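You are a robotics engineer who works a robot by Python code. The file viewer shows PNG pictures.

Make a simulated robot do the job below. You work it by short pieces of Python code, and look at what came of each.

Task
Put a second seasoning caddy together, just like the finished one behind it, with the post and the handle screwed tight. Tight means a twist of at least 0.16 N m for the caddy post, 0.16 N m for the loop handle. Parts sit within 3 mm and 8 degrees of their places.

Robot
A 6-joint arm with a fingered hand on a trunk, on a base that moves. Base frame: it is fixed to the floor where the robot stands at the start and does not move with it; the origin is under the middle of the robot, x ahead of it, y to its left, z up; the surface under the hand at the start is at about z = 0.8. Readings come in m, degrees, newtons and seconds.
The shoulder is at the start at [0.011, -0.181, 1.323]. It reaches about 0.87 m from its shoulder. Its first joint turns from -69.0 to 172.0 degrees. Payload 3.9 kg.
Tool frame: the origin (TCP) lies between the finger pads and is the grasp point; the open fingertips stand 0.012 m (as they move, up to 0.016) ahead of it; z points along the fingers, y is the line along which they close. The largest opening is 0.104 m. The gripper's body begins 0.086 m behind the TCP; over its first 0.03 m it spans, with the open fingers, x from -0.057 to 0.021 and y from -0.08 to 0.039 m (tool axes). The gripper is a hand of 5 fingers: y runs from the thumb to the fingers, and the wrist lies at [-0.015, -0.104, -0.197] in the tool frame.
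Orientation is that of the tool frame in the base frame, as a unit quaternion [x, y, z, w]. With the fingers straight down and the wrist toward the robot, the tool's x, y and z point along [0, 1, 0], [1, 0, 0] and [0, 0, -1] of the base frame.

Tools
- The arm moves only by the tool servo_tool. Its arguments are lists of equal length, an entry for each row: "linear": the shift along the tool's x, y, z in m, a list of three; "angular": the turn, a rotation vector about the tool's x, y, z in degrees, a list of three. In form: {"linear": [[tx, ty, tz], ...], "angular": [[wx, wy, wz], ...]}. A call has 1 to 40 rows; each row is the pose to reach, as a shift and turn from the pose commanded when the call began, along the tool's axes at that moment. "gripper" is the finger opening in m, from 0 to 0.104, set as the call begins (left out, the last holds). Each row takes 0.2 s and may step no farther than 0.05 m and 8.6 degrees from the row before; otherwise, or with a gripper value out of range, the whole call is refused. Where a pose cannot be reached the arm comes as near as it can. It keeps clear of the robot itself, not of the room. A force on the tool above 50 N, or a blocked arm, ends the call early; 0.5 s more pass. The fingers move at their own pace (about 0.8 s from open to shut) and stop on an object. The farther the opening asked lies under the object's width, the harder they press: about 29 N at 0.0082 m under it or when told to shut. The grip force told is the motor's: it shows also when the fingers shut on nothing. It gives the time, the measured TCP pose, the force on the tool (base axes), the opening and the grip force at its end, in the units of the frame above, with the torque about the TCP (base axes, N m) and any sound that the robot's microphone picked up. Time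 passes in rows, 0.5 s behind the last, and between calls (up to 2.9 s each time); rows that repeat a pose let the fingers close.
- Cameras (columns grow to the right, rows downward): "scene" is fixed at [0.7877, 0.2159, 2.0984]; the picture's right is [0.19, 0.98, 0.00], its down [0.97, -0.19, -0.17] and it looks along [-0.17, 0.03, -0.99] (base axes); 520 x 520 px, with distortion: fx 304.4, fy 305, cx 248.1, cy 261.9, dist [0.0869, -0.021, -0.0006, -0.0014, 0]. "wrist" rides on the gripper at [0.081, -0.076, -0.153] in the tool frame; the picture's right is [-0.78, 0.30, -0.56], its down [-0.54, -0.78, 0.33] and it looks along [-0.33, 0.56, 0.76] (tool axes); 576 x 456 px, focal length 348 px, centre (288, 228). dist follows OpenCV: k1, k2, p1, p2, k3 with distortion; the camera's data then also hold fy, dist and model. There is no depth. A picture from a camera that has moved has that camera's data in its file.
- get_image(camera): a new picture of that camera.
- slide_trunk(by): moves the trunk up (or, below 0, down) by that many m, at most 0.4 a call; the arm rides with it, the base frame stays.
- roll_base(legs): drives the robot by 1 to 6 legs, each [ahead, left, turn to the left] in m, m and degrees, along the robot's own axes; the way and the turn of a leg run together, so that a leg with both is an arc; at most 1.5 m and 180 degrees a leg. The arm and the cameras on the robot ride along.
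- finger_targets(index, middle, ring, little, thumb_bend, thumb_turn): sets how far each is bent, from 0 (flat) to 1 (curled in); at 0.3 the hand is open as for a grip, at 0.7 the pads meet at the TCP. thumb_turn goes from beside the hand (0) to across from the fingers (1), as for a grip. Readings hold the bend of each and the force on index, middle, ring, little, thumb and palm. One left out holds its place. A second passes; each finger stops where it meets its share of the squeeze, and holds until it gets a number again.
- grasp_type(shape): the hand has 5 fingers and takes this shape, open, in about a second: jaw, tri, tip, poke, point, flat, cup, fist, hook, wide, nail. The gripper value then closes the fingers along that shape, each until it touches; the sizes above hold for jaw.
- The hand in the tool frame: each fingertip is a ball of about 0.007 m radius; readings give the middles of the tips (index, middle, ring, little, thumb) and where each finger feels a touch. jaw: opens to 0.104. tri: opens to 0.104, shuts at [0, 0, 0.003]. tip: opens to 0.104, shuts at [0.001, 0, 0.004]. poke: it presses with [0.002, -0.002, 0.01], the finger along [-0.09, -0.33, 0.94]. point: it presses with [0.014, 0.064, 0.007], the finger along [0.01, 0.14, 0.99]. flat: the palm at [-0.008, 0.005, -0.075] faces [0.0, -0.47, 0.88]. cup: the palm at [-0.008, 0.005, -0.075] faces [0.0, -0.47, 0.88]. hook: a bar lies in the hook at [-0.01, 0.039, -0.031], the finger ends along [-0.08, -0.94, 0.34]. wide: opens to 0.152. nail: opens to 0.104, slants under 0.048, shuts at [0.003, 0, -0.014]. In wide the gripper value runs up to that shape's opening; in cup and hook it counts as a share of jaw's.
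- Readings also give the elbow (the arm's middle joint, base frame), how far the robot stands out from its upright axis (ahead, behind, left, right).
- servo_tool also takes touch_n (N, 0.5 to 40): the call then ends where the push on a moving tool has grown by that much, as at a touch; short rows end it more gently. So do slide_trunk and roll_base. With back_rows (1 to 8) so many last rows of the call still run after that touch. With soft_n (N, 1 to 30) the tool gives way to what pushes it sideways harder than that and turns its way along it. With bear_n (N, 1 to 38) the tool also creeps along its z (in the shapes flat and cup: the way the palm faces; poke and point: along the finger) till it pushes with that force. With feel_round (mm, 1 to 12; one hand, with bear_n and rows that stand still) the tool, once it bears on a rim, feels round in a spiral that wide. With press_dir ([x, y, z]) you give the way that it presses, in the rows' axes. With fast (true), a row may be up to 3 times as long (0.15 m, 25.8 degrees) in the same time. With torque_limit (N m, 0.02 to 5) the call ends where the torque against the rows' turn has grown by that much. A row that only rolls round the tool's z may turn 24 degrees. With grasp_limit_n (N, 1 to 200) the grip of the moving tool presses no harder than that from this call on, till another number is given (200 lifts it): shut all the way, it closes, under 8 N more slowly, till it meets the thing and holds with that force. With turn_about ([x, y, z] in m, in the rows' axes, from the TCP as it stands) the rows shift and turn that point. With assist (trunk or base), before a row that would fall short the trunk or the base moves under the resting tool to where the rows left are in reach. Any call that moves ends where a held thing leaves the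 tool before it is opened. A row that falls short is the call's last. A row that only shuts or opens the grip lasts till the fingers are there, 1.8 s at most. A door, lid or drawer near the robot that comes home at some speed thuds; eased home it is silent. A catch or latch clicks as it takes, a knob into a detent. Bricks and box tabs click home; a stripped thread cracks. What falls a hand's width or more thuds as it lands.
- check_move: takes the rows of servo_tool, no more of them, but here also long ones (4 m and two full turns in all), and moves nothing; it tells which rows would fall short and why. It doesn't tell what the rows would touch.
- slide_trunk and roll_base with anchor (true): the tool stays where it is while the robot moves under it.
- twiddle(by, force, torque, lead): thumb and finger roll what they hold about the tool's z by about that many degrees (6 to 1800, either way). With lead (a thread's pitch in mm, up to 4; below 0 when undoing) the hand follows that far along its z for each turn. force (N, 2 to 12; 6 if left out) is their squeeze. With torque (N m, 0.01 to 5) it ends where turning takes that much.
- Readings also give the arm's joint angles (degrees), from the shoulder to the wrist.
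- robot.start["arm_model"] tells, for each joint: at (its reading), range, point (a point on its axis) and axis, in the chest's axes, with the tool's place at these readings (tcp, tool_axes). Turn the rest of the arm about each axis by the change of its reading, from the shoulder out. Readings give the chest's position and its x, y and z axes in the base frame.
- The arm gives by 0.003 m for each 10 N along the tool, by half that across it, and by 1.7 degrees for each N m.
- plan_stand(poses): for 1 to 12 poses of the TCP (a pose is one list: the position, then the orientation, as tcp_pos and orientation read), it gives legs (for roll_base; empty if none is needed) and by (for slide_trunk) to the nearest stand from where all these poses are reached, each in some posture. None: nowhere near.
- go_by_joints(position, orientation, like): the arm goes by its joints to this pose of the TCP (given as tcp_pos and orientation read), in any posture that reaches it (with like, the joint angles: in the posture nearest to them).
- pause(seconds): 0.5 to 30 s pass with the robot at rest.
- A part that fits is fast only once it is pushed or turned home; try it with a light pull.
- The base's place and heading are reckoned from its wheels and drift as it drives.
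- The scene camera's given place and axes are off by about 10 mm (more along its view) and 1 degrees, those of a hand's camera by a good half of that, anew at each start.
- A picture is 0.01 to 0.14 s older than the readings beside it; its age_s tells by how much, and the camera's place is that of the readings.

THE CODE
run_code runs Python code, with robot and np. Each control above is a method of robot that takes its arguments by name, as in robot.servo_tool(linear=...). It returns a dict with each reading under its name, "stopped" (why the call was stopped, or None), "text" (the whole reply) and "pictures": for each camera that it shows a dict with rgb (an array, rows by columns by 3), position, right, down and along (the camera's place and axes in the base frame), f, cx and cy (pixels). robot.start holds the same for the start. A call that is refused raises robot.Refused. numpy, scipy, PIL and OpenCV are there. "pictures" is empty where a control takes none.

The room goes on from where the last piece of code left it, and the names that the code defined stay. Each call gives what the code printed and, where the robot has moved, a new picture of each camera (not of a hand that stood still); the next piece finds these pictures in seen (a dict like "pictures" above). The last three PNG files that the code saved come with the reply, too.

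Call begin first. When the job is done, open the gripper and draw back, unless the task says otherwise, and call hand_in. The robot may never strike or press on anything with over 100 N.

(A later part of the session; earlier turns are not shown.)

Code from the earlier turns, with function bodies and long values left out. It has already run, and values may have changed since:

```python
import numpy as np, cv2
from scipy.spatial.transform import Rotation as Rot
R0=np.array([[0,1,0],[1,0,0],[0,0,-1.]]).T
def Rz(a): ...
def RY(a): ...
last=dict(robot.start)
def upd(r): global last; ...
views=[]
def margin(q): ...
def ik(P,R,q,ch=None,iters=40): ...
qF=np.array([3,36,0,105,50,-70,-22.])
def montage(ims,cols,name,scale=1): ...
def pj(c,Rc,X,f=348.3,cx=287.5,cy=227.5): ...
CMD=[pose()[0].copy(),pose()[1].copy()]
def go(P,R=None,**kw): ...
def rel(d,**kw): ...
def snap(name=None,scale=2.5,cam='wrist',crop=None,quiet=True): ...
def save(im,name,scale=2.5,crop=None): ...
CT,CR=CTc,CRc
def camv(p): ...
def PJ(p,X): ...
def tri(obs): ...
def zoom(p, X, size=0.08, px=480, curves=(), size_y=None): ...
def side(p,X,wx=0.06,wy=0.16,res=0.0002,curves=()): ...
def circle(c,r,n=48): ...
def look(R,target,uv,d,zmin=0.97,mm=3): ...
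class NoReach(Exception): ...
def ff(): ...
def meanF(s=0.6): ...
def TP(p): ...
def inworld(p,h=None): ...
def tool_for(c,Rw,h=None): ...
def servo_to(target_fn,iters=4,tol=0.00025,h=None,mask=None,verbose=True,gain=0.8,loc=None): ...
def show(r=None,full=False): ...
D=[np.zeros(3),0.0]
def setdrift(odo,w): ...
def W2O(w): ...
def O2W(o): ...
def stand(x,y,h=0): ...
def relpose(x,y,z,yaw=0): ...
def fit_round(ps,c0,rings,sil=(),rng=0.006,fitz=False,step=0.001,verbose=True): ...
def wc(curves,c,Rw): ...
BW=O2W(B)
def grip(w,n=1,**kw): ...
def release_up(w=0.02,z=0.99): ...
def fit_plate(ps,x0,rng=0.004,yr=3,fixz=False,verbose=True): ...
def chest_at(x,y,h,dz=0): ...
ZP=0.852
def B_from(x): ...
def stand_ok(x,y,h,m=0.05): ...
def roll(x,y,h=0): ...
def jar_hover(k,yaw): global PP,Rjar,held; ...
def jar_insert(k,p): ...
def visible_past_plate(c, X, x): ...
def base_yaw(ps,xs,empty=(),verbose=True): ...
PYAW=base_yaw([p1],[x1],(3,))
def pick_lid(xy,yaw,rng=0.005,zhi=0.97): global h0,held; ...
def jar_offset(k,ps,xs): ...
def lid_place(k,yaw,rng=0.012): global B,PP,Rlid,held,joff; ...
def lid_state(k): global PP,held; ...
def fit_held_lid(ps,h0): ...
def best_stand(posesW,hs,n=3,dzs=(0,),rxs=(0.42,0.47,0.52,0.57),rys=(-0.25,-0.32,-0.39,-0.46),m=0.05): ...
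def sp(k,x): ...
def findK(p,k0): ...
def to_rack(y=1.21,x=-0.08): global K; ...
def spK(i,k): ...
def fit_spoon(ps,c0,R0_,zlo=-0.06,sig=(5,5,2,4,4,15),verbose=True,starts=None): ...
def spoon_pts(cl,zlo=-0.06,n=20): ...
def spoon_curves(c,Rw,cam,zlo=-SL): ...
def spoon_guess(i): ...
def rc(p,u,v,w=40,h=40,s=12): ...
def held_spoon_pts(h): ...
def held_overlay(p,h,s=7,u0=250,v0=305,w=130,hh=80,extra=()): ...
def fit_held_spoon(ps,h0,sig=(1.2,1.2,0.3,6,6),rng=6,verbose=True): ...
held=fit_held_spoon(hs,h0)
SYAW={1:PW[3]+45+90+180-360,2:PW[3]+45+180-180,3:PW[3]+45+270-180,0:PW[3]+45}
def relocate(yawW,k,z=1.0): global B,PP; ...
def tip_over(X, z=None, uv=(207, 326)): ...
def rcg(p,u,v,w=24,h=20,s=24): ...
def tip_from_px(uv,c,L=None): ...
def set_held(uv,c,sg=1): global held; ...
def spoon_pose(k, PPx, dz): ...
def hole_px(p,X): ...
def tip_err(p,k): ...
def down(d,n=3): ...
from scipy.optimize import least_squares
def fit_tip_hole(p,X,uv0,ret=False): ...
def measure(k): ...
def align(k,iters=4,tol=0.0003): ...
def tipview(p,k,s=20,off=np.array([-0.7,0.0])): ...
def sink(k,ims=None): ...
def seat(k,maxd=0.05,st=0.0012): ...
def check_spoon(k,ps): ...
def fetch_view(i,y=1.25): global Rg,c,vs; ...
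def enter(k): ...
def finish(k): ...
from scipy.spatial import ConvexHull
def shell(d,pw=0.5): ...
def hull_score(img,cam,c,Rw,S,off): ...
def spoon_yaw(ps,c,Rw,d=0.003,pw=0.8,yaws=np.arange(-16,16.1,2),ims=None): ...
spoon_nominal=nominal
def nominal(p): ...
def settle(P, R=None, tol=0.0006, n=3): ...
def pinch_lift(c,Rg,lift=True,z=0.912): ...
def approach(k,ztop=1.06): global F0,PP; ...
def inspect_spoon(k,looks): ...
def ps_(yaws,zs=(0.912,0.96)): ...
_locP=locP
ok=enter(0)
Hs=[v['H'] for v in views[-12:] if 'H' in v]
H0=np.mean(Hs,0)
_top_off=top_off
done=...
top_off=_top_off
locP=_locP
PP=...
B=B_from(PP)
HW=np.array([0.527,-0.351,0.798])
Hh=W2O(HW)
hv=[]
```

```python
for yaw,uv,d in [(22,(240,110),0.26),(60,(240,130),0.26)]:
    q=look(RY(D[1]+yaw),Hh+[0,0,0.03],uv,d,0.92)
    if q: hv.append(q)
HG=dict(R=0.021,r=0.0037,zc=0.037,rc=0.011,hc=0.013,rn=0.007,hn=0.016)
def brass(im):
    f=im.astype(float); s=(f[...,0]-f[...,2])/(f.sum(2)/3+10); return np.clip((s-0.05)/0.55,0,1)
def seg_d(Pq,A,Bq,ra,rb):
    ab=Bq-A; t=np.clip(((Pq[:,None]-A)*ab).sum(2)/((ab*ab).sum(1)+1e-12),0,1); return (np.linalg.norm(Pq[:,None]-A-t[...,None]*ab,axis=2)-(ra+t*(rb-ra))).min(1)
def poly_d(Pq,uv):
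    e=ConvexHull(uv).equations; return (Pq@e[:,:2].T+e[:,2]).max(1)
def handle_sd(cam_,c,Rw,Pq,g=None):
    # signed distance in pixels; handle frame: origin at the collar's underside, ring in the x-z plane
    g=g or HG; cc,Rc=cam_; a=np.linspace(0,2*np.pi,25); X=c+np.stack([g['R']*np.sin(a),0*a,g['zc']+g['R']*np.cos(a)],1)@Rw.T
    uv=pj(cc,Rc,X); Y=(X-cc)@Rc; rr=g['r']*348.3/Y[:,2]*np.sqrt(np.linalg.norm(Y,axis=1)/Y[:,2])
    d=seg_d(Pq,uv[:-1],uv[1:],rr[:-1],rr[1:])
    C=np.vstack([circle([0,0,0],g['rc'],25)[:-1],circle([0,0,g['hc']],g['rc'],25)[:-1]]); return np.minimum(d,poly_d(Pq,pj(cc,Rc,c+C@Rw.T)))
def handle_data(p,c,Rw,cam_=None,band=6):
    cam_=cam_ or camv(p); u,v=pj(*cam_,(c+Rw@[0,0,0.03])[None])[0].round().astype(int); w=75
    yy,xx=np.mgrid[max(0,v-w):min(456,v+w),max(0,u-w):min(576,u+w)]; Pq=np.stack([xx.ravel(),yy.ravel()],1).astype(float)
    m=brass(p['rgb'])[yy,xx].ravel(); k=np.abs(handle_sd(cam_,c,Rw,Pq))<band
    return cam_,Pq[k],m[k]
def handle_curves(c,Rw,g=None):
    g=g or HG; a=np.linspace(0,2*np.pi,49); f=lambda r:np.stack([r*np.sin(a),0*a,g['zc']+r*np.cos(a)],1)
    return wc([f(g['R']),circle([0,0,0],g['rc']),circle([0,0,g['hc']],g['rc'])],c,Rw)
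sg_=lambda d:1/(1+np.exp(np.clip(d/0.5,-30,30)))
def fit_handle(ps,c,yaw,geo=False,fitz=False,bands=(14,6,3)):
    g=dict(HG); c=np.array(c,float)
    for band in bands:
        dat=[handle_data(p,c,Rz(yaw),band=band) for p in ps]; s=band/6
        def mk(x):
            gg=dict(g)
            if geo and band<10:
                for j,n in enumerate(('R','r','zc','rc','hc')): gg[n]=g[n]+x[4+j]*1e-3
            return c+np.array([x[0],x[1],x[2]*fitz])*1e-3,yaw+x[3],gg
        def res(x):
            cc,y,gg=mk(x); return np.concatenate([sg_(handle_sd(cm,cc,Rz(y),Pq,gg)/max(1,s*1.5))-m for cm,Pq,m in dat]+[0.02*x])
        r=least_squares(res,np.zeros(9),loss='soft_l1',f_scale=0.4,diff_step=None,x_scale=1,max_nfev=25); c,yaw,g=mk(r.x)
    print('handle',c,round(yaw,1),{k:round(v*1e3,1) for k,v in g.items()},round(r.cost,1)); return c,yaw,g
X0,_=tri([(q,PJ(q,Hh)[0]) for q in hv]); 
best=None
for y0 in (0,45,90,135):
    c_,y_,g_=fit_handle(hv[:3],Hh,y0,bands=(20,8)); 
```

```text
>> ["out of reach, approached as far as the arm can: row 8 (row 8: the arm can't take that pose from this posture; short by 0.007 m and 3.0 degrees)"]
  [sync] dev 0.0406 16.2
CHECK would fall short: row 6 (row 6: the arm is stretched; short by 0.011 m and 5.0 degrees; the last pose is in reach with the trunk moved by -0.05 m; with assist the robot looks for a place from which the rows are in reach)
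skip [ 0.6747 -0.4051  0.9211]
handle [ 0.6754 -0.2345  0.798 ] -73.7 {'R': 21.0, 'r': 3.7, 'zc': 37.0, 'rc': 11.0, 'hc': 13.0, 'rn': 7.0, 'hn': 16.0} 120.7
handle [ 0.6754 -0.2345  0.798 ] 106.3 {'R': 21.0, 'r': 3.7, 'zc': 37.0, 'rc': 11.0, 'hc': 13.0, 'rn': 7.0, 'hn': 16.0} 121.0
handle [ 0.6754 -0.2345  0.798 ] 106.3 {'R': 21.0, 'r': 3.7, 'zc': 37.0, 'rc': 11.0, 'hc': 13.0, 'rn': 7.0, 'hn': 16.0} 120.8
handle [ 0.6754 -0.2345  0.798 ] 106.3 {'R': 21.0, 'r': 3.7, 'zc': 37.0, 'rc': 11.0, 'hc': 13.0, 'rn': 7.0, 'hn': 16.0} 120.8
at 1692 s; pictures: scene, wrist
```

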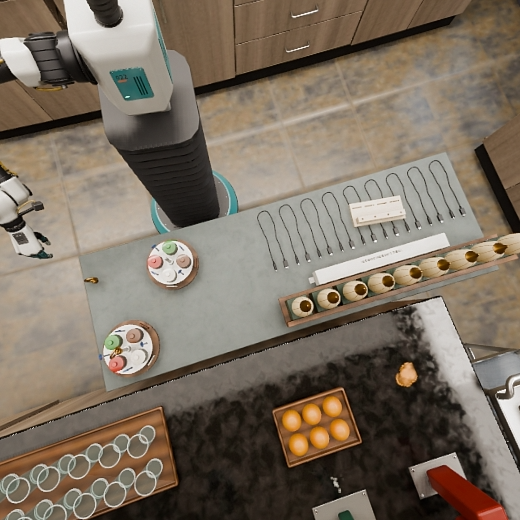

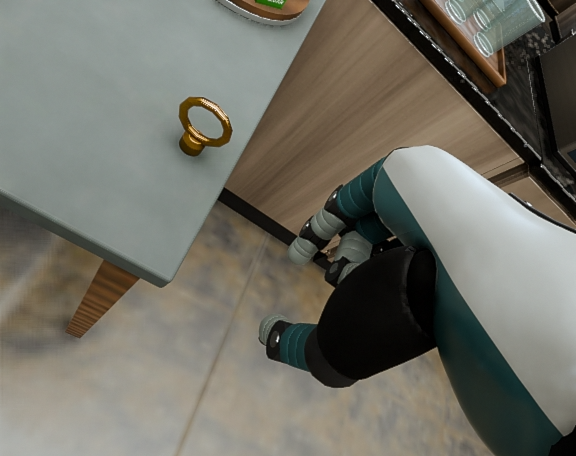

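```python
show()
cH,yH,gH=fit_handle(hv,c_,106.3,geo=True,fitz=False,bands=(6,4,3))
montage([zoom(q,cH+[0,0,0.03],0.08,500,curves=handle_curves(cH,Rz(yH),gH)) for q in hv],2,'a.png')
save(side(hv[-1],cH+[0,0,0.035],0.08,0.1,0.000125),'b.png',1)
```

```text
t 1692.2 P [ 0.5735 -0.3546  0.9242] rpy [ 0.2 -0.  18. ] F [-0.5, 0.6, 0.5] M [-0.02, 0.02, 0.02] w 0.0327 g 0.1 q [-45, 85, 0, 104, 38, -14, 44]
handle [ 0.6747 -0.2344  0.798 ] 106.1 {'R': np.float64(20.6), 'r': np.float64(3.7), 'zc': np.float64(39.4), 'rc': np.float64(10.5), 'hc': np.float64(14.0), 'rn': 7.0, 'hn': 16.0} 85.6
at 1692 s; pictures: a.png, b.png
```

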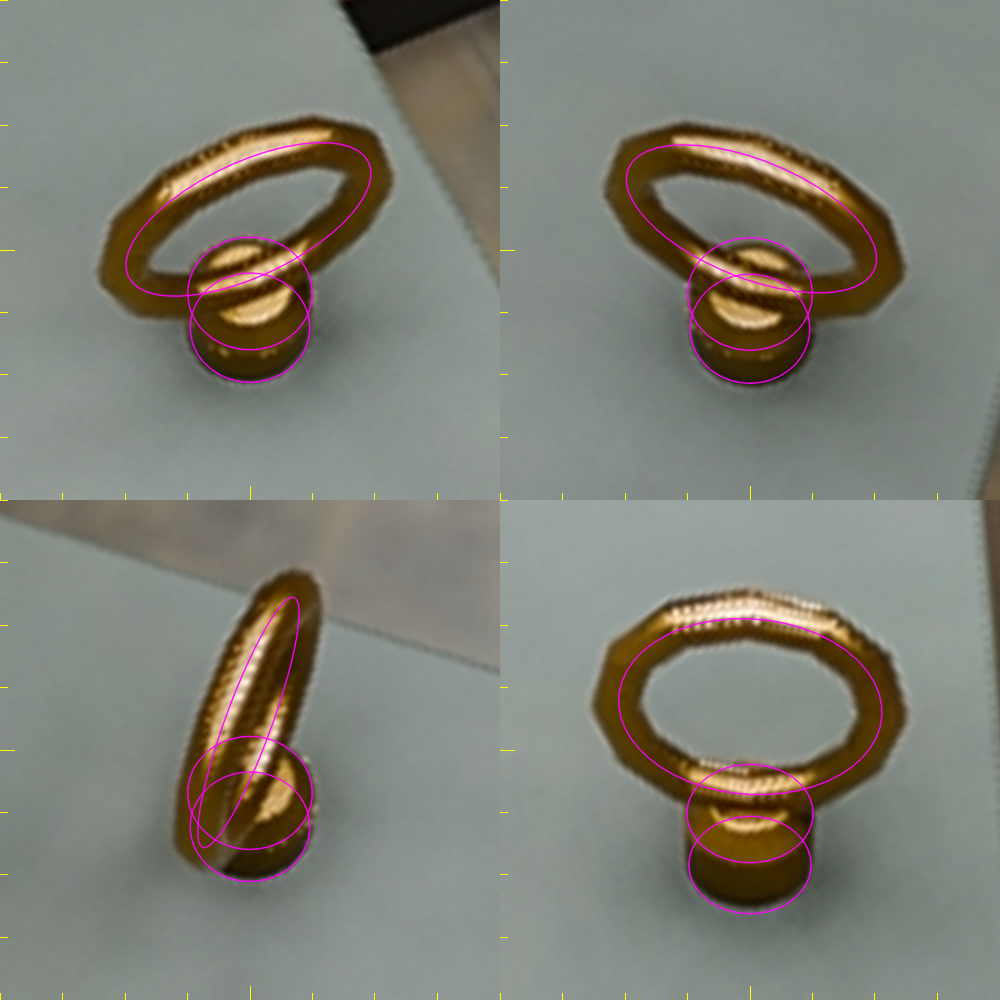

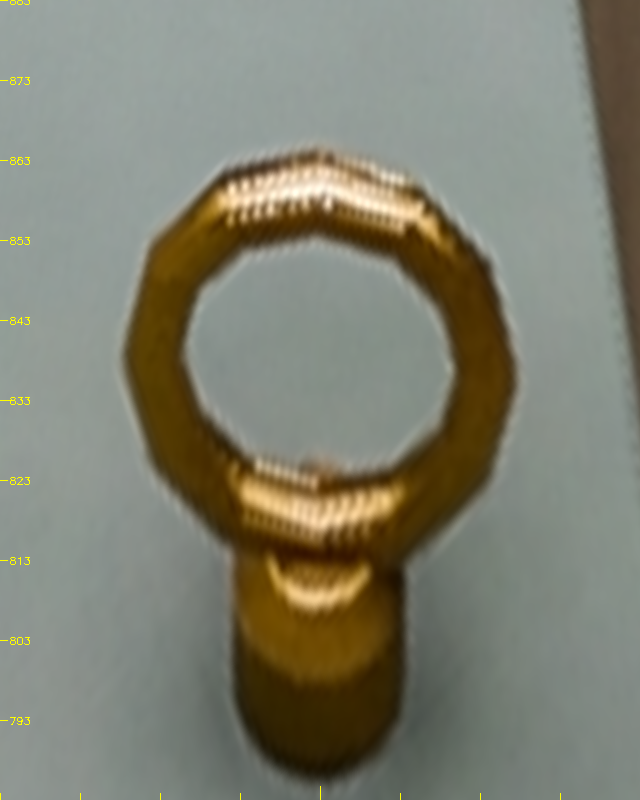

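```python
HG.update(gH); HG={k:float(v) for k,v in HG.items()}; HG['hc']=0.013
Rg=RY(yH-90)
go([0.66,-0.28,0.95],Rg,step=0.02,astep=4,hold=2); show()
top_=cH+[0,0,HG['zc']+0.021]; Pg=top_-Rg@np.array([0.0015,-0.001,0.003])
go([Pg[0],Pg[1],0.93],Rg,hold=3); q1=snap(); show()
go([Pg[0],Pg[1],0.895],Rg,hold=3,touch_n=3); q2=snap(); show()
cH2,yH2,_=fit_handle([q1,q2],cH,yH,bands=(6,3)); print(cH2-cH)
montage([zoom(q,cH2+[0,0,0.03],0.08,500,curves=handle_curves(cH2,Rz(yH2))) for q in (q1,q2)],2,'a.png')
```

```text
t 1694.1 P [ 0.6604 -0.2798  0.9502] rpy [-0.   0.3 16.7] F [-0.6, 0.9, -0.9] M [-0.02, -0.01, -0.04] w 0.0327 g 0.1 q [4, 43, 0, 100, 42, -65, 3]
t 1695.2 P [ 0.6777 -0.2362  0.9286] rpy [-0.   0.3 16.1] F [-0.6, -0.7, 0.4] M [-0.03, 0.0, -0.01] w 0.0327 g 0.0 q [10, 31, 0, 96, 32, -68, 0]
t 1697.3 P [ 0.6756 -0.2359  0.8945] rpy [-0.   0.3 16.1] F [-0.6, 0.2, 0.0] M [0.02, 0.0, -0.02] w 0.0327 g 0.0 q [10, 29, 0, 91, 30, -63, -3]
handle [ 0.6749 -0.2351  0.798 ] 106.3 {'R': 20.6, 'r': 3.7, 'zc': 39.4, 'rc': 10.5, 'hc': 13.0, 'rn': 7.0, 'hn': 16.0} 50.5
[ 0.0003 -0.0007  0.    ]
at 1697 s; pictures: scene, wrist, a.png
```

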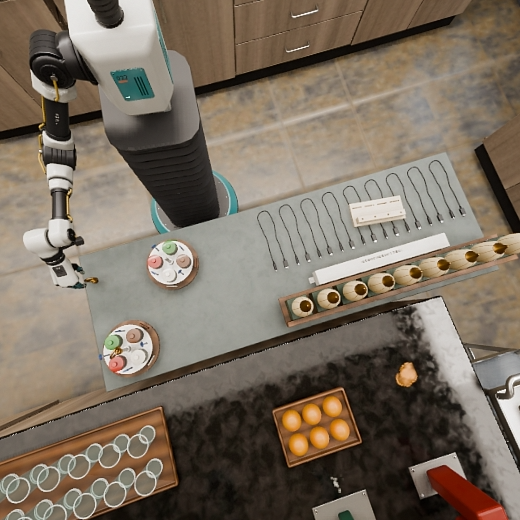

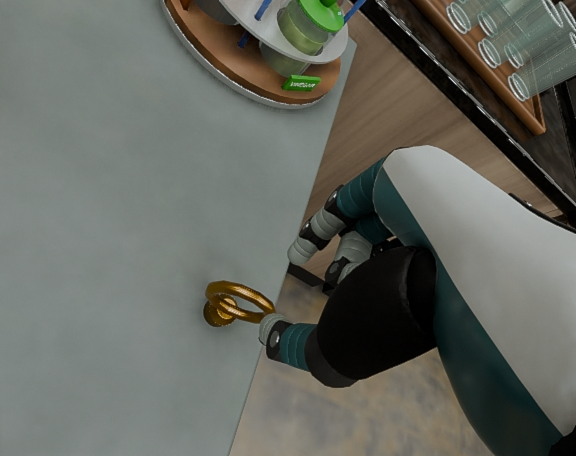

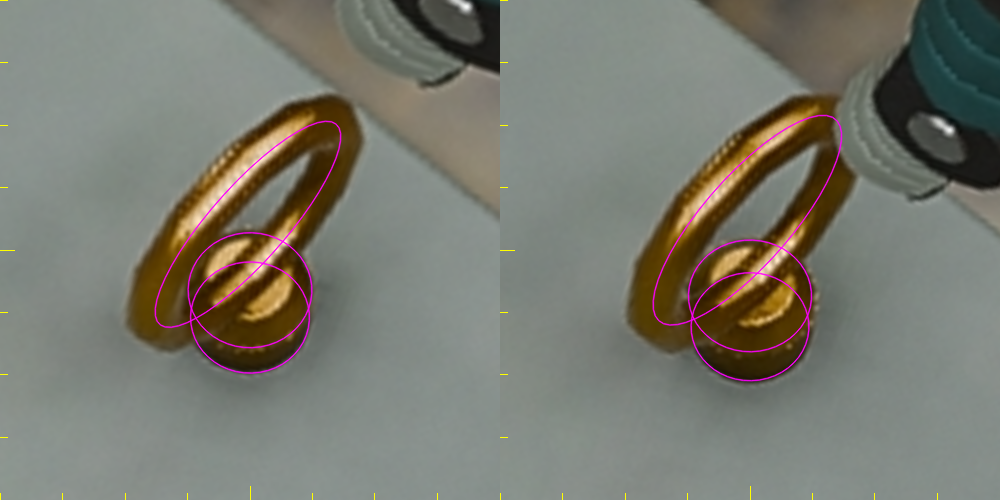

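```python
cH=0.5*(cH+cH2); Rg=RY(yH2-90)
top_=cH+[0,0,HG['zc']+0.021]; Pg=top_-Rg@np.array([0.0012,-0.0008,0.0030])
go(Pg,Rg,hold=2,touch_n=2.5); assert not last['stopped']
print(settle(Pg)); show(); F0=meanF(1.0); qs=[snap()]
grip(0.016,n=3); grip(0.0,n=8,grasp_limit_n=7); ff(); print(meanF()-F0); qs.append(snap())
if last['grip_force']>4 and last['gripper_width']>0.003:
    grip(0.0,n=4,grasp_limit_n=12); ff()
    rel([0,0,0.004],step=0.002,hold=3); print(meanF(1.5)-F0); ff(); qs.append(snap())
montage([rc(q,270,300,140,110,5) for q in qs],2,'a.png')
```

```text
[0.0011 0.0004 0.0006]
t 1702.8 P [ 0.6766 -0.2363  0.8626] rpy [ 0.1 -0.3 16.1] F [-0.2, -0.7, -0.6] M [0.02, 0.03, 0.0] w 0.0327 g 0.0 q [10, 26, 0, 86, 30, -59, -6]
w 0.0031 g 7.0 ff [6.2, 0.0, 0.1, 0.0, 6.3, 0.1] tips [[0.0019, 0.0094, 0.0034], [-0.0085, -0.0016, -0.0583], [0.0005, -0.0097, 0.0035]]
[-0.37  0.09  0.42]
w 0.0038 g 12.0 ff [11.1, 0.0, 0.0, 0.0, 11.3, 0.0] tips [[0.001, 0.0083, 0.0036], [-0.0085, -0.0016, -0.0583], [0.0005, -0.0092, 0.0033]]
[-0.28  0.16 -1.1 ]
w 0.0038 g 11.8 ff [11.1, 0.1, 0.0, 0.1, 11.3, 0.1] tips [[0.001, 0.0083, 0.0036], [-0.0085, -0.0016, -0.0583], [0.0005, -0.0092, 0.0033]]
at 1712 s; pictures: scene, wrist, a.png
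```

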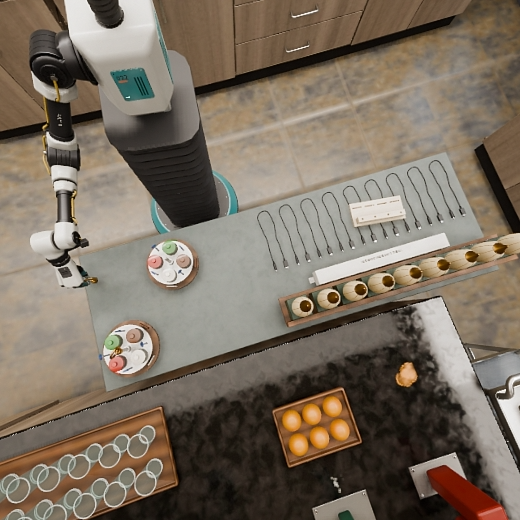

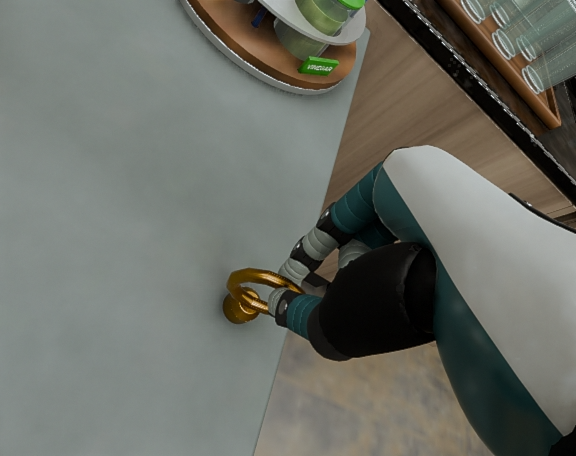

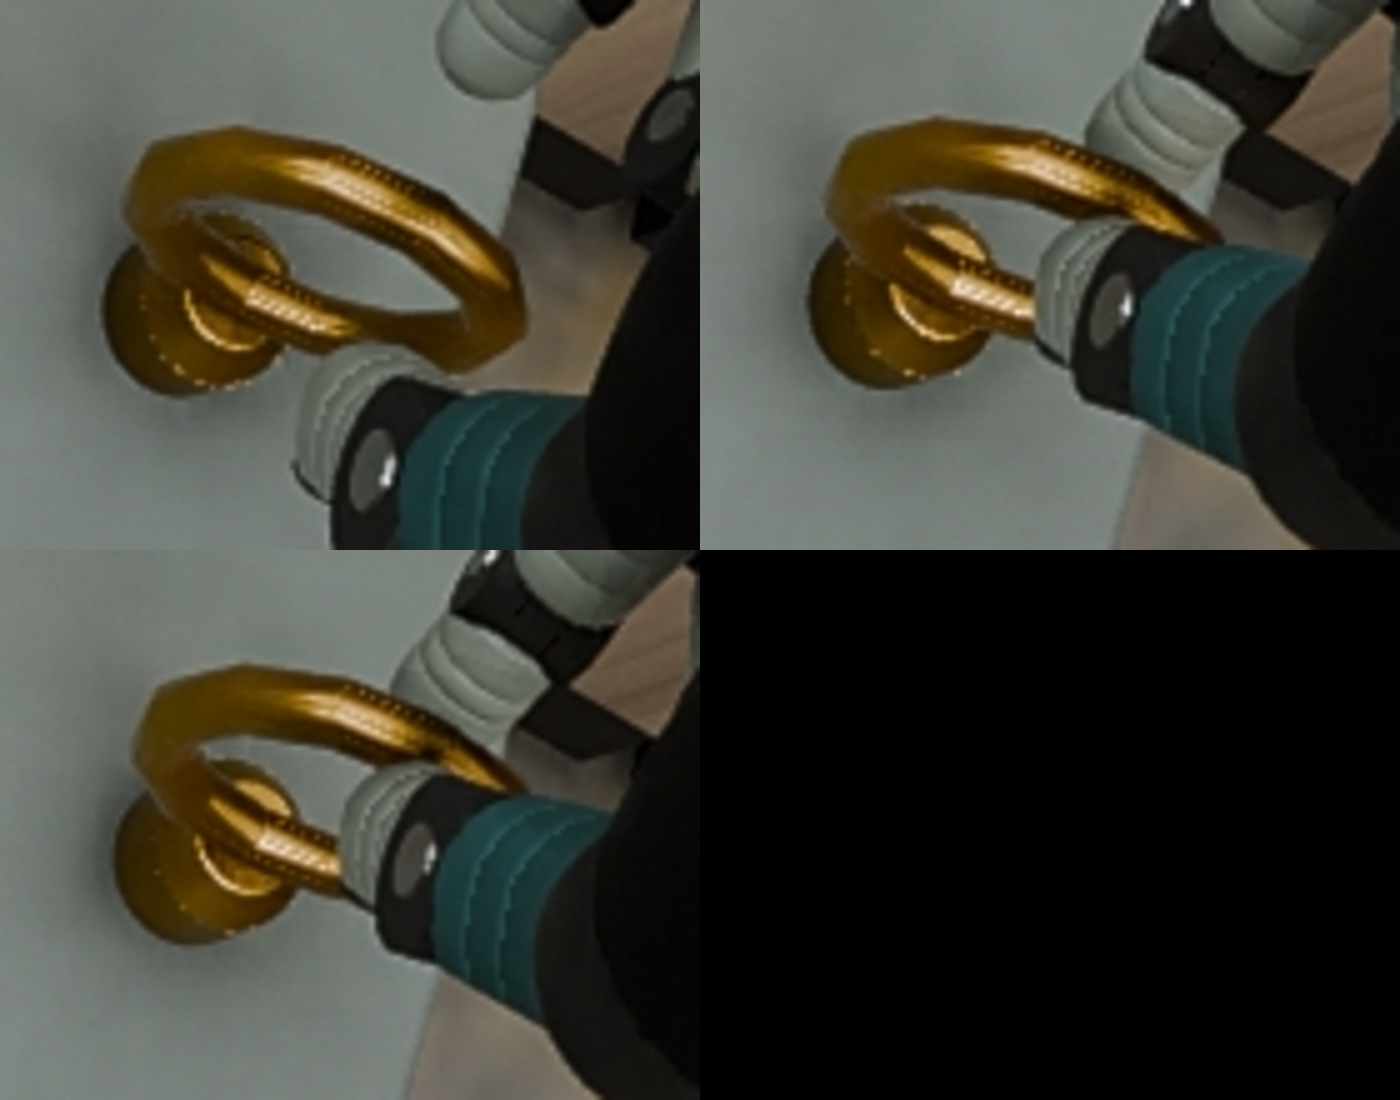

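```python
def hand_mask(Pq):
    # pixels that the fingers may cover while pinching the top bar
    u,v=Pq[:,0],Pq[:,1]
    return ((u>264)&(v>284+np.maximum(0,(274-u))*0.9))|(u>296)
def fit_held_handle(ps,h0,sig=(1.5,1.0,0.6,6,6,6),bands=(6,3),verbose=True):
    h=dict(h0); piv=np.array([0,0,0.0604]); sig=np.array(sig,float); x=np.zeros(6)
    def mk(x):
        R=h0['R']@Rot.from_rotvec(np.radians(x[3:6])).as_matrix(); return dict(c=h0['c']+h0['R']@(piv+x[:3]*1e-3)-R@piv,R=R,tip=np.zeros(3))
    for band in bands:
        h=mk(x); dat=[]
        for p in ps:
            cm,Pq,m=handle_data(p,h['c'],h['R'],cam_=(CT,CR),band=band); k=~hand_mask(Pq); dat.append((Pq[k],m[k]))
        def res(x):
            h=mk(x); return np.concatenate([(sg_(handle_sd((CT,CR),h['c'],h['R'],Pq)/max(1,band/4))-m)/np.sqrt(len(ps)) for Pq,m in dat]+[0.7*x/sig])
        r=least_squares(res,x,loss='soft_l1',f_scale=0.4,max_nfev=25); x=r.x
    h=mk(x)
    if verbose: print('held handle',x.round(2),'cost %.1f'%r.cost,'base',h['c'],'top',h['c']+h['R']@piv)
    return h
def handle_overlay(p,h,s=5,extra=()):
    u0,v0,w,hh=262,300,130,100; im=rc(p,u0,v0,w,hh,s)
    for cv,col in [(pj(CT,CR,cv),(255,0,255)) for cv in handle_curves(h['c'],h['R'])]+[(PJ(p,cv),(0,255,0)) for cv in extra]:
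        q=(cv-[u0-w//2,v0-hh//2]+0.5)*s-0.5; cv2.polylines(im,[(q*16).round().astype(np.int32)],False,col,1,cv2.LINE_AA,4)
    return im
P_,R_=TP(qs[1]); hH0=dict(c=R_.T@(cH-P_),R=R_.T@Rz(yH2),tip=np.zeros(3)); print(hH0['c'])
for j in range(3):
    upd(robot.pause(seconds=4)); qs.append(snap())
for q in qs[1:]: held=fit_held_handle([q],hH0)
ff(); montage([handle_overlay(q,held) for q in (qs[2],qs[-1])],2,'a.png')
```

```text
[ 0.0018 -0.0008  0.0642]
held handle [1.03 0.74 4.03 0.52 0.59 2.65] cost 10.0 base [ 0.0022 -0.002   0.0602] top [ 0.0029 -0.0012 -0.0002]
held handle [0.61 0.54 4.38 1.24 0.95 0.78] cost 10.1 base [ 0.0014 -0.0026  0.0598] top [ 0.0025 -0.001  -0.0006]
held handle [ 0.65  1.66  4.2  -0.32  0.9   1.7 ] cost 10.3 base [ 0.0015 -0.0021  0.06  ] top [ 0.0025 -0.0021 -0.0004]
held handle [ 0.64  1.13  4.11 -0.08  1.1   1.58] cost 10.1 base [ 0.0013 -0.0018  0.0601] top [ 0.0025 -0.0016 -0.0003]
held handle [ 0.63  1.03  3.95 -0.01  1.03  1.9 ] cost 10.3 base [ 0.0013 -0.0018  0.0603] top [ 0.0025 -0.0015 -0.0001]
w 0.0017 g 11.8 ff [11.5, 0.0, 0.0, 0.0, 11.5, 0.1] tips [[0.0011, 0.0084, 0.0038], [-0.0085, -0.0016, -0.0583], [-0.0003, -0.0087, 0.0023]]
at 1724 s; pictures: scene, wrist, a.png
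```

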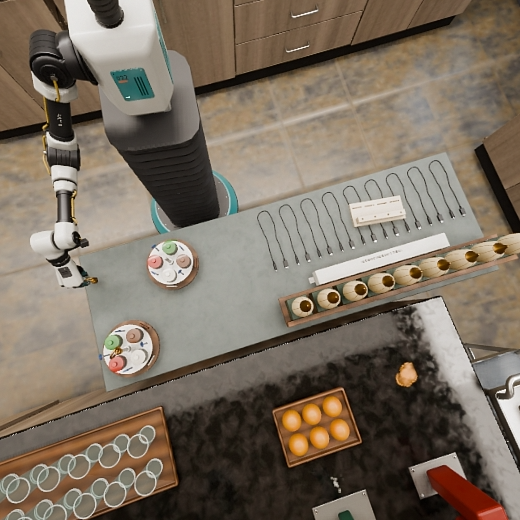

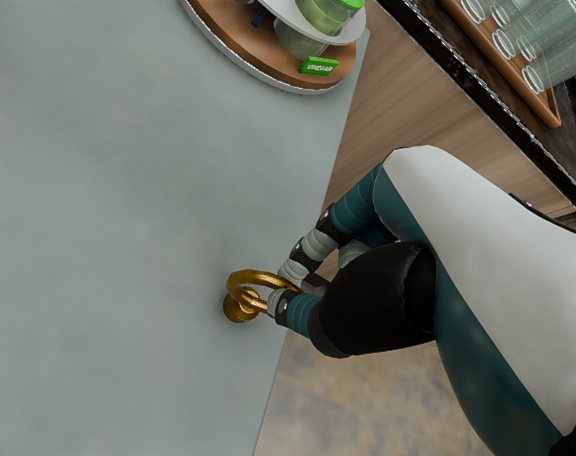

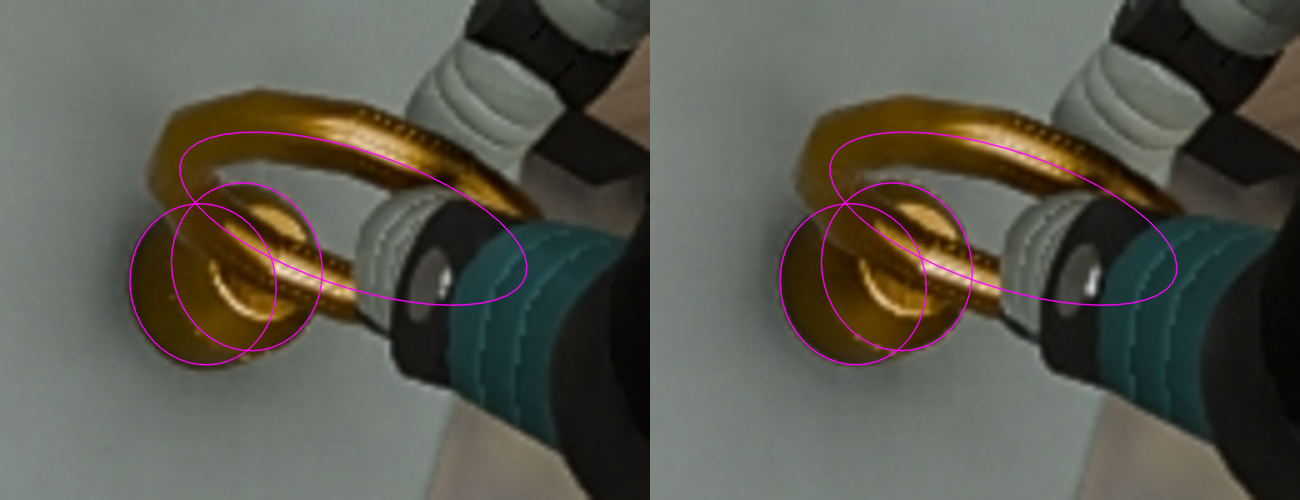

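```python
P_,R_=TP(qs[0]); h00=dict(c=R_.T@(cH-P_),R=R_.T@Rz(yH2),tip=np.zeros(3)); print(h00['c'])
_hm=hand_mask
def hand_mask(Pq): return (Pq[:,0]>255)&(Pq[:,1]>310)|(Pq[:,0]>300)
fit_held_handle([qs[0]],h00); fit_held_handle([qs[0]],h00,sig=(1.5,1,0.02,6,6,6))
hand_mask=_hm
for q in qs[1:]: held=fit_held_handle([q],hH0,sig=(1.5,1,0.02,6,6,6))
montage([handle_overlay(qs[0],h00),handle_overlay(qs[-1],held)],2,'a.png')
```

```text
[ 0.002  -0.0011  0.0647]
held handle [ 0.34  2.1   3.18 -0.45  0.29 -0.37] cost 12.8 base [ 0.002  -0.0027  0.0615] top [ 0.0024 -0.0029  0.0011]
held handle [-0.77  0.53  0.    0.08  0.32 -0.42] cost 15.1 base [ 0.0009 -0.0017  0.0647] top [ 0.0013 -0.0013  0.0043]
held handle [-0.06 -1.28  0.    1.21  0.95  2.97] cost 12.9 base [ 0.0007 -0.0007  0.0642] top [0.0018 0.0008 0.0038]
held handle [-0.59 -1.69  0.    2.04  1.35  1.13] cost 13.5 base [-0.0002 -0.0012  0.0642] top [0.0013 0.0012 0.0038]
held handle [-0.47 -0.41  0.    0.37  1.31  1.98] cost 12.9 base [-0.0001 -0.0007  0.0642] top [ 0.0014 -0.0001  0.0038]
held handle [-0.5  -0.93  0.    0.6   1.46  1.86] cost 12.9 base [-0.0003 -0.0004  0.0642] top [0.0014 0.0005 0.0038]
held handle [-0.45 -0.92  0.    0.64  1.38  2.11] cost 12.9 base [-0.0001 -0.0005  0.0642] top [0.0014 0.0005 0.0038]
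at 1724 s; pictures: a.png
```

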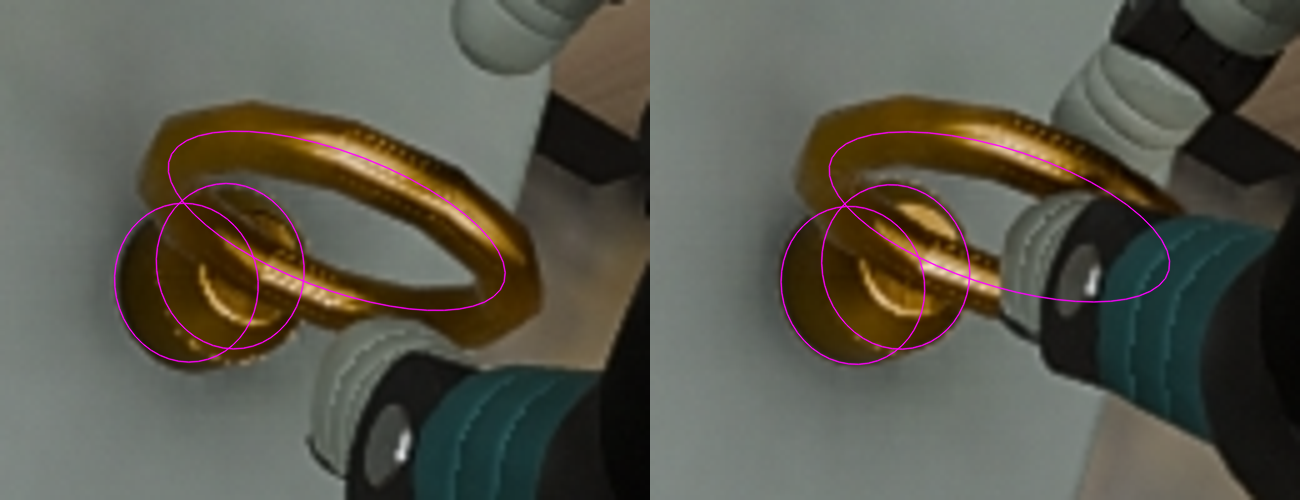

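```python
HG['rc']=0.0109
def ranges(rx,ry,zs=(0.98,1.005,1.03)):
    s=np.array([BW[0]-rx,BW[1]-ry]); ch=chest_at(s[0],s[1],0,0); out=[]
    for sgn in (1,-1):
        ok=0
        qq={z:qF for z in zs}
        for y in range(0,130,5):
            good=True
            for z in zs:
                q,e=ik(W2O([BW[0],BW[1],z]),RY(D[1]+sgn*y),qq[z],ch,iters=25); qq[z]=q
                if e>1e-3 or min(margin(q),75-q[1],q[3]-25,q[1]+8)<6: good=False
            if not good: break
            ok=y
        out.append(sgn*ok)
    return out
for rx in (0.47,0.5,0.54,0.58):
    print(rx,[(ry,ranges(rx,ry)) for ry in (-0.3,-0.36,-0.42,-0.48)])
```

```text
0.47 [(-0.3, [75, -45]), (-0.36, [80, -80]), (-0.42, [75, -80]), (-0.48, [75, -90])]
0.5 [(-0.3, [75, -45]), (-0.36, [75, -85]), (-0.42, [75, -90]), (-0.48, [70, -105])]
0.54 [(-0.3, [75, -50]), (-0.36, [75, -95]), (-0.42, [75, -105]), (-0.48, [55, -115])]
0.58 [(-0.3, [85, -50]), (-0.36, [70, -110]), (-0.42, [55, -105]), (-0.48, [35, -95])]
at 1724 s; pictures: none, as the robot has not moved
```

```python
rel(Rz(D[1])@[0,0.04,0.02],step=0.012); go([CMD[0][0],CMD[0][1],1.05],step=0.025); ff()
go(*relpose(0.52,-0.36,1.05,4),step=0.02,hold=1)
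stand(-0.022,0.372,0); ff()
b=W2O(BW); go(np.array([b[0],b[1],1.045])+Rz(D[1]+30)@[-0.04,-0.03,0],RY(D[1]+30),step=0.02,astep=5,hold=3); p=snap()
PP=fit_plate([p],[b[0],b[1],ZP,b[3]+PYAW],rng=0.025,yr=3); B=B_from(PP); setdrift(B,BW)
print(O2W(np.r_[last['robot x, y, heading'][:2],0,last['robot x, y, heading'][2]]))
held=fit_held_handle([p],hH0,sig=(1.5,1,0.02,6,6,6))
def studcurves(c): return [circle([c[0],c[1],0.9447],0.004),circle([c[0],c[1],0.9335],0.004),circle([c[0],c[1],0.9335],0.006)]
montage([handle_overlay(p,held),zoom(p,[PP[0],PP[1],0.935],0.052,650,curves=studcurves(PP),size_y=0.04)],2,'a.png')
```

```text
w 0.0017 g 11.7 ff [11.4, 0.0, 0.1, 0.0, 11.3, 0.0] tips [[0.0011, 0.0084, 0.0038], [-0.0085, -0.0016, -0.0583], [-0.0003, -0.0087, 0.0023]]
base [-0.0079, 0.3559, 12.0] asked [-0.018  0.354 12.136] None []
w 0.0017 g 12.0 ff [11.3, 0.0, 0.1, 0.0, 11.3, 0.0] tips [[0.0011, 0.0084, 0.0038], [-0.0085, -0.0016, -0.0583], [-0.0003, -0.0087, 0.0023]]
plate [0.5975 0.0786 0.8524 3.035 ] score 6.6
[-0.012   0.3749  0.     -0.5851]
held handle [-3.33 -0.84  0.    4.69 -6.71 -1.1 ] cost 76.4 base [ 0.0055 -0.0048  0.0636] top [-0.0014  0.0004  0.0038]
at 1733 s; pictures: scene, wrist, a.png
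```

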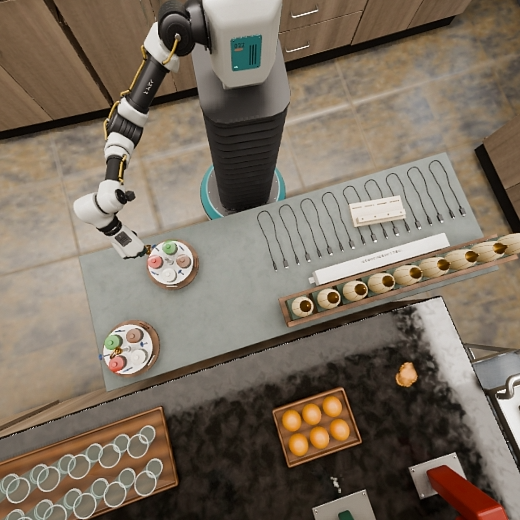

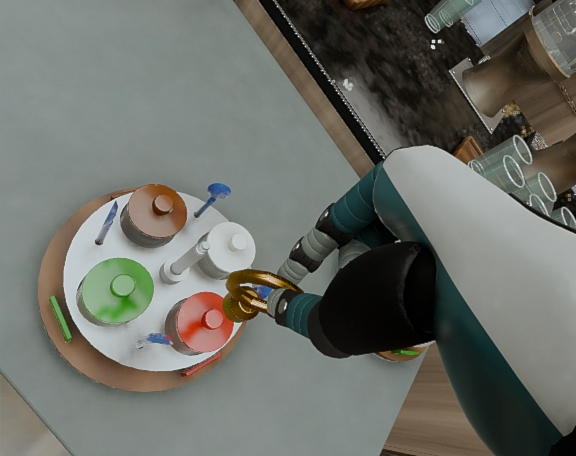

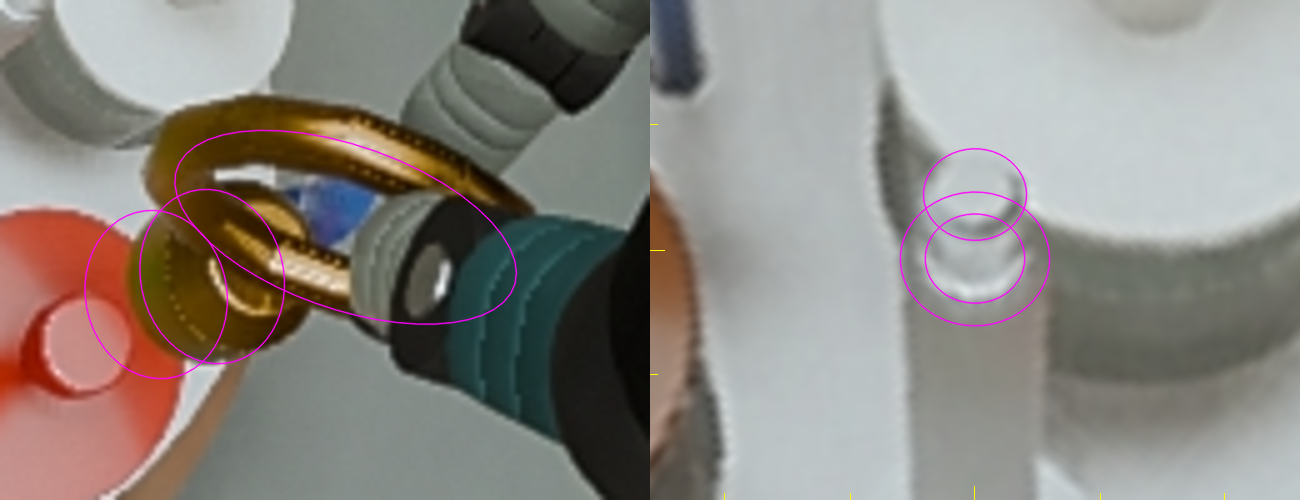

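```python
Y0=D[1]+70; hv2=[p]
for yaw,dx,dy in ((50,-0.02,-0.07),(70,0.0,-0.075),(70,0.03,-0.04)):
    try:
        go(np.array([PP[0],PP[1],1.025])+Rz(D[1]+yaw)@[dx,dy,0],RY(D[1]+yaw),step=0.02,astep=5,hold=3); hv2.append(snap())
    except NoReach: pass
PP=fit_plate(hv2,PP)
cS=fit_round(hv2,[PP[0],PP[1],0],[(0.0038,0.9447)],sil=[(0.006,0.89,0.932)],rng=0.002,step=0.0005)
montage([zoom(q,[cS[0],cS[1],0.935],0.04,400,curves=studcurves(cS)) for q in hv2],4,'a.png')
hh_=[fit_held_handle([q],hH0,sig=(1.5,1,0.02,6,6,6)) for q in hv2[1:]]
montage([handle_overlay(q,h) for q,h in zip(hv2[1:],hh_)],2,'b.png')
```

```text
CHECK would fall short: row 1, 2 (row 1: the arm is stretched; short by 0.017 m and 7.0 degrees; the last pose is in reach with the trunk moved by -0.25 m; with assist the robot looks for a place from which the rows are in reach)
plate [0.5969 0.0786 0.852  3.0274] score 5.4
fit [0.5973 0.0785 0.    ] shift [ 0.4 -0.1  0. ] score 5.9
held handle [-0.32 -0.85  0.    0.48  1.56  2.53] cost 9.5 base [-0.0002 -0.0004  0.0642] top [0.0016 0.0004 0.0038]
held handle [-1.19 -0.93  0.    0.69  0.45  1.88] cost 11.3 base [ 0.0001 -0.0005  0.0642] top [0.0007 0.0005 0.0038]
at 1736 s; pictures: scene, wrist, a.png, b.png
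```

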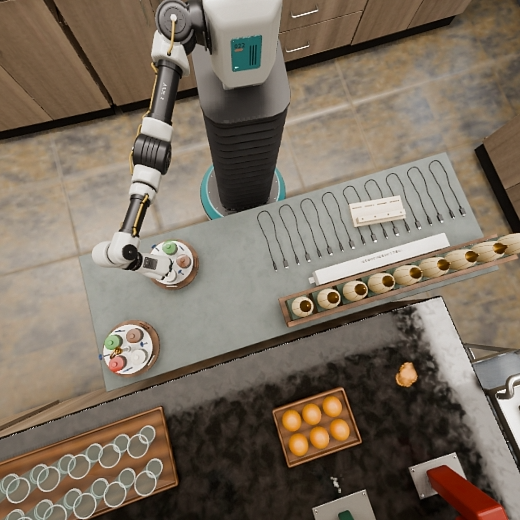

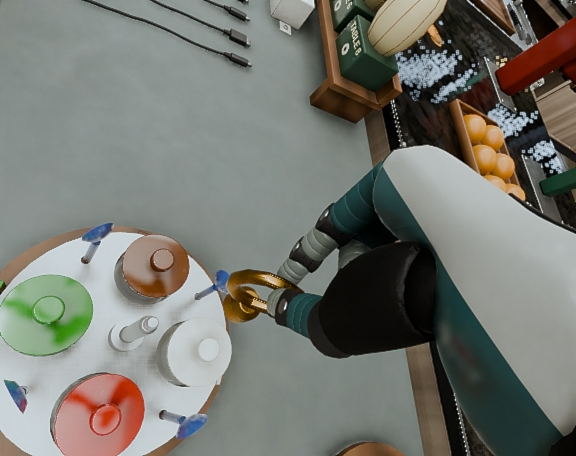

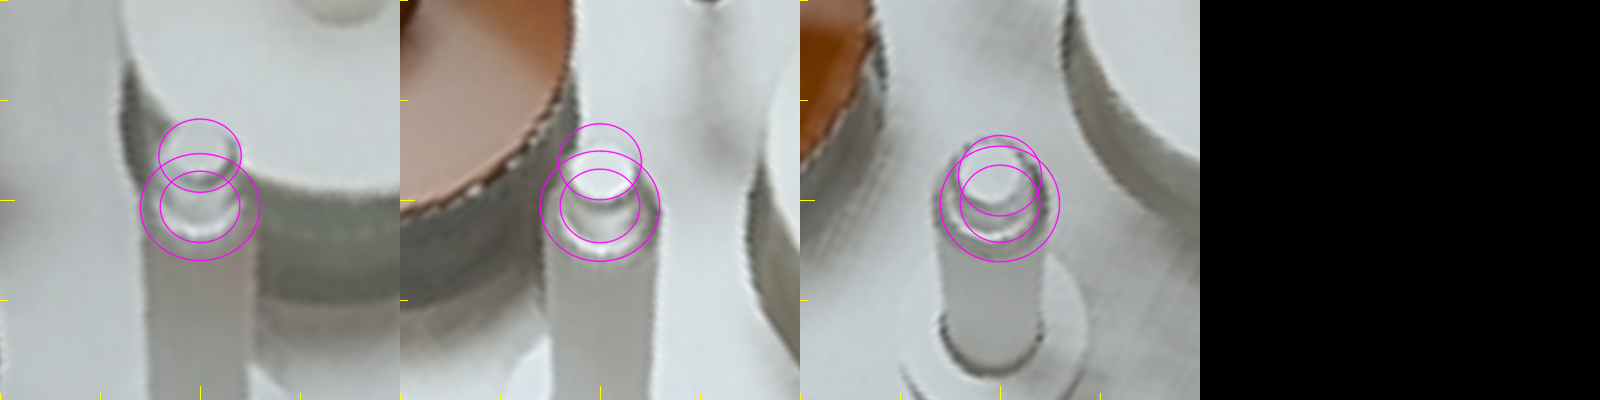

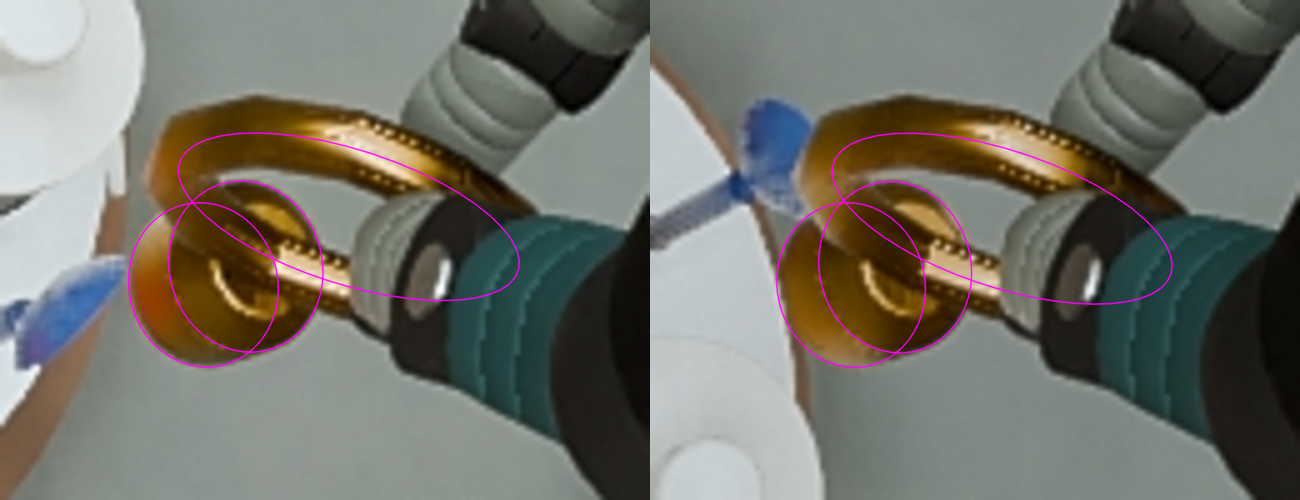

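```python
held=fit_held_handle(hv2[1:],hH0,sig=(1.5,1,0.02,6,6,6))
dS=cS[:2]-PP[:2]
def htarget(z,yaw): return lambda b:(np.array([b[0]+dS[0],b[1]+dS[1],z+b[2]-0.8522]),Rz(yaw+90))
Y0=D[1]+62
c_,Rw=htarget(0.952,Y0)(PP); Pt,Rt=tool_for(c_,Rw); print(Pt,Rot.from_matrix(Rt@R0.T).as_euler('xyz',degrees=True))
go([Pt[0],Pt[1],1.03],Rt,step=0.015,astep=4,hold=2); go(Pt,Rt,step=0.005,hold=2,touch_n=2); assert not last['stopped']
p=servo_to(htarget(0.9485,Y0),iters=6,tol=0.0003,loc=locP,gain=0.75); show()
F0=meanF(1.5); print(F0)
montage([handle_overlay(p,held,extra=studcurves(cS))],1,'a.png',1.5)
```

```text
held handle [-0.78 -0.89  0.    0.57  0.99  2.16] cost 11.6 base [-0.     -0.0005  0.0642] top [0.0011 0.0004 0.0038]
[0.5983 0.0776 1.016 ] [ 1.1003 -0.8379 72.1828]
  err mm [ 1.58 -0.23 -3.22] deg [-0.13  0.25 -0.03]
  err mm [ 0.91  0.99 -0.9 ] deg [-0.12  0.22  0.01]
  err mm [-0.24 -0.13 -0.71] deg [-0.11  0.27 -0.04]
t 1741.0 P [0.599  0.0772 1.0124] rpy [ 0.9 -1.  72.2] F [-0.8, 0.4, 0.1] M [0.05, 0.0, -0.02] w 0.0037 g 12.0 q [42, 34, 0, 66, 63, -98, -64]
[ 0.1  -0.06 -0.6 ]
at 1743 s; pictures: scene, wrist, a.png
```

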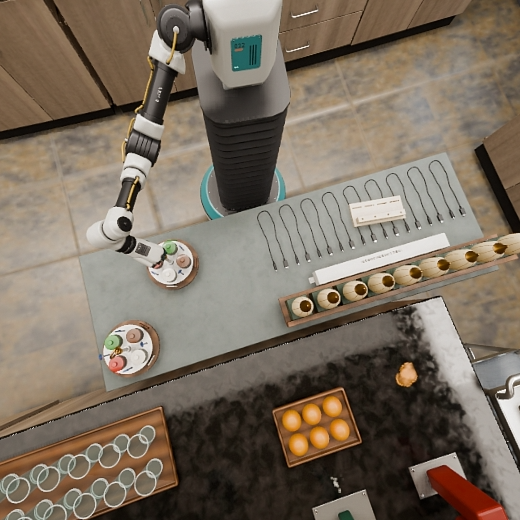

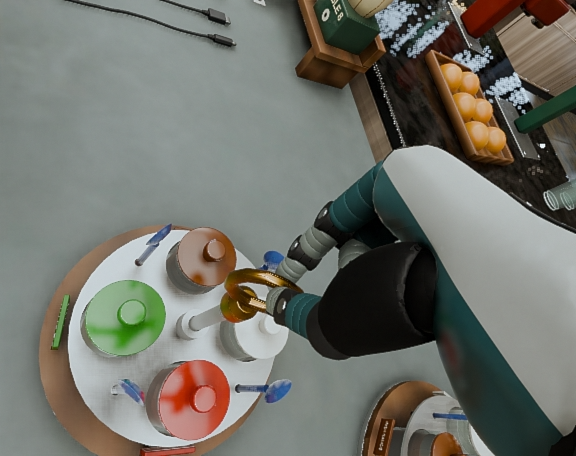

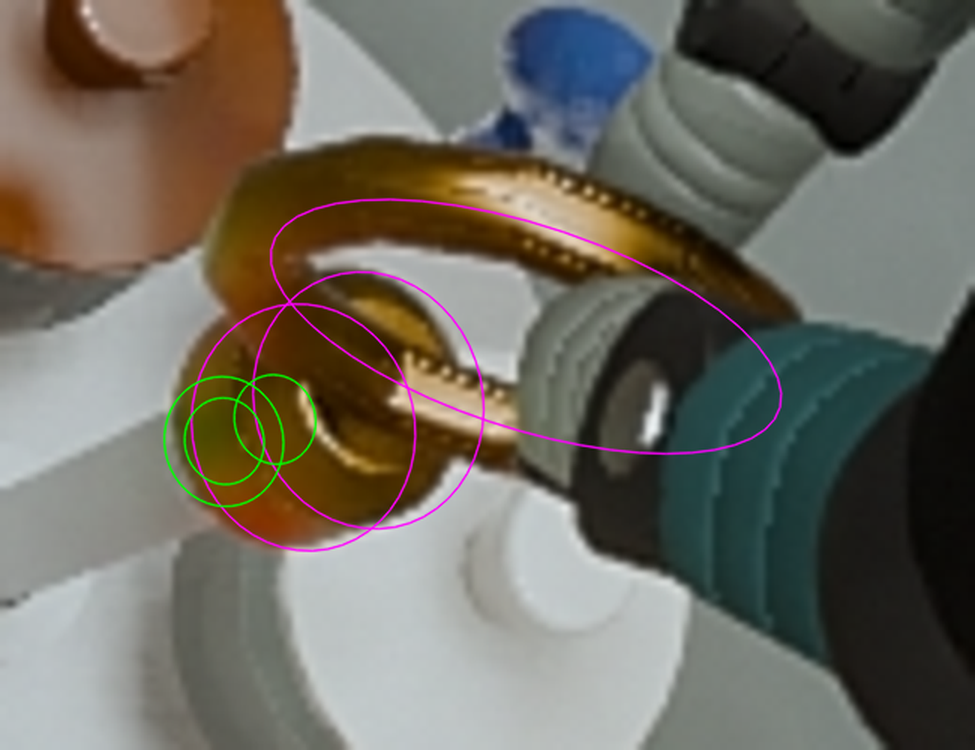

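```python
def hmeasure(z,yaw,verbose=True):
    global held
    p=snap(); b=locP(p); h=dict(held); 
    held=fit_held_handle([p],dict(c=held['c']*[1,1,0]+[0,0,0.0642],R=held['R'],tip=np.zeros(3)),sig=(1.5,1,0.02,3,3,3),bands=(4,3),verbose=False)
    c,Rw=inworld(p); ct,_=htarget(z,yaw)(b); e=ct-c
    if verbose: print('err',(e*1e3).round(2),'axis',(Rw[:,2]*57.3).round(1)[:2],'held',(held['c']*1e3).round(1),'z',round(c[2]-b[2]+0.8522,4))
    p['held']=held; return e,p
for it in range(6):
    e,p=hmeasure(0.9475,Y0)
    if np.linalg.norm(e[:2])<0.00035: break
    go(CMD[0]+0.75*e,hold=3,alpha=0,chk=False)
montage([handle_overlay(p,held,extra=studcurves(cS))],1,'a.png',1.5)
```

```text
err [ 1.57  0.09 -1.42] axis [0.  0.9] held [ 1.8 -1.3 64.2] z 0.9489
err [0.17 0.35 0.05] axis [0.4 0.8] held [ 1.9 -1.3 64.2] z 0.9474
err [ 0.73 -0.02  0.62] axis [0.2 0.9] held [ 1.8 -1.3 64.2] z 0.9469
err [ 0.16 -0.13 -0.01] axis [0.2 0.8] held [ 1.8 -1.3 64.2] z 0.9475
at 1745 s; pictures: scene, wrist, a.png
```

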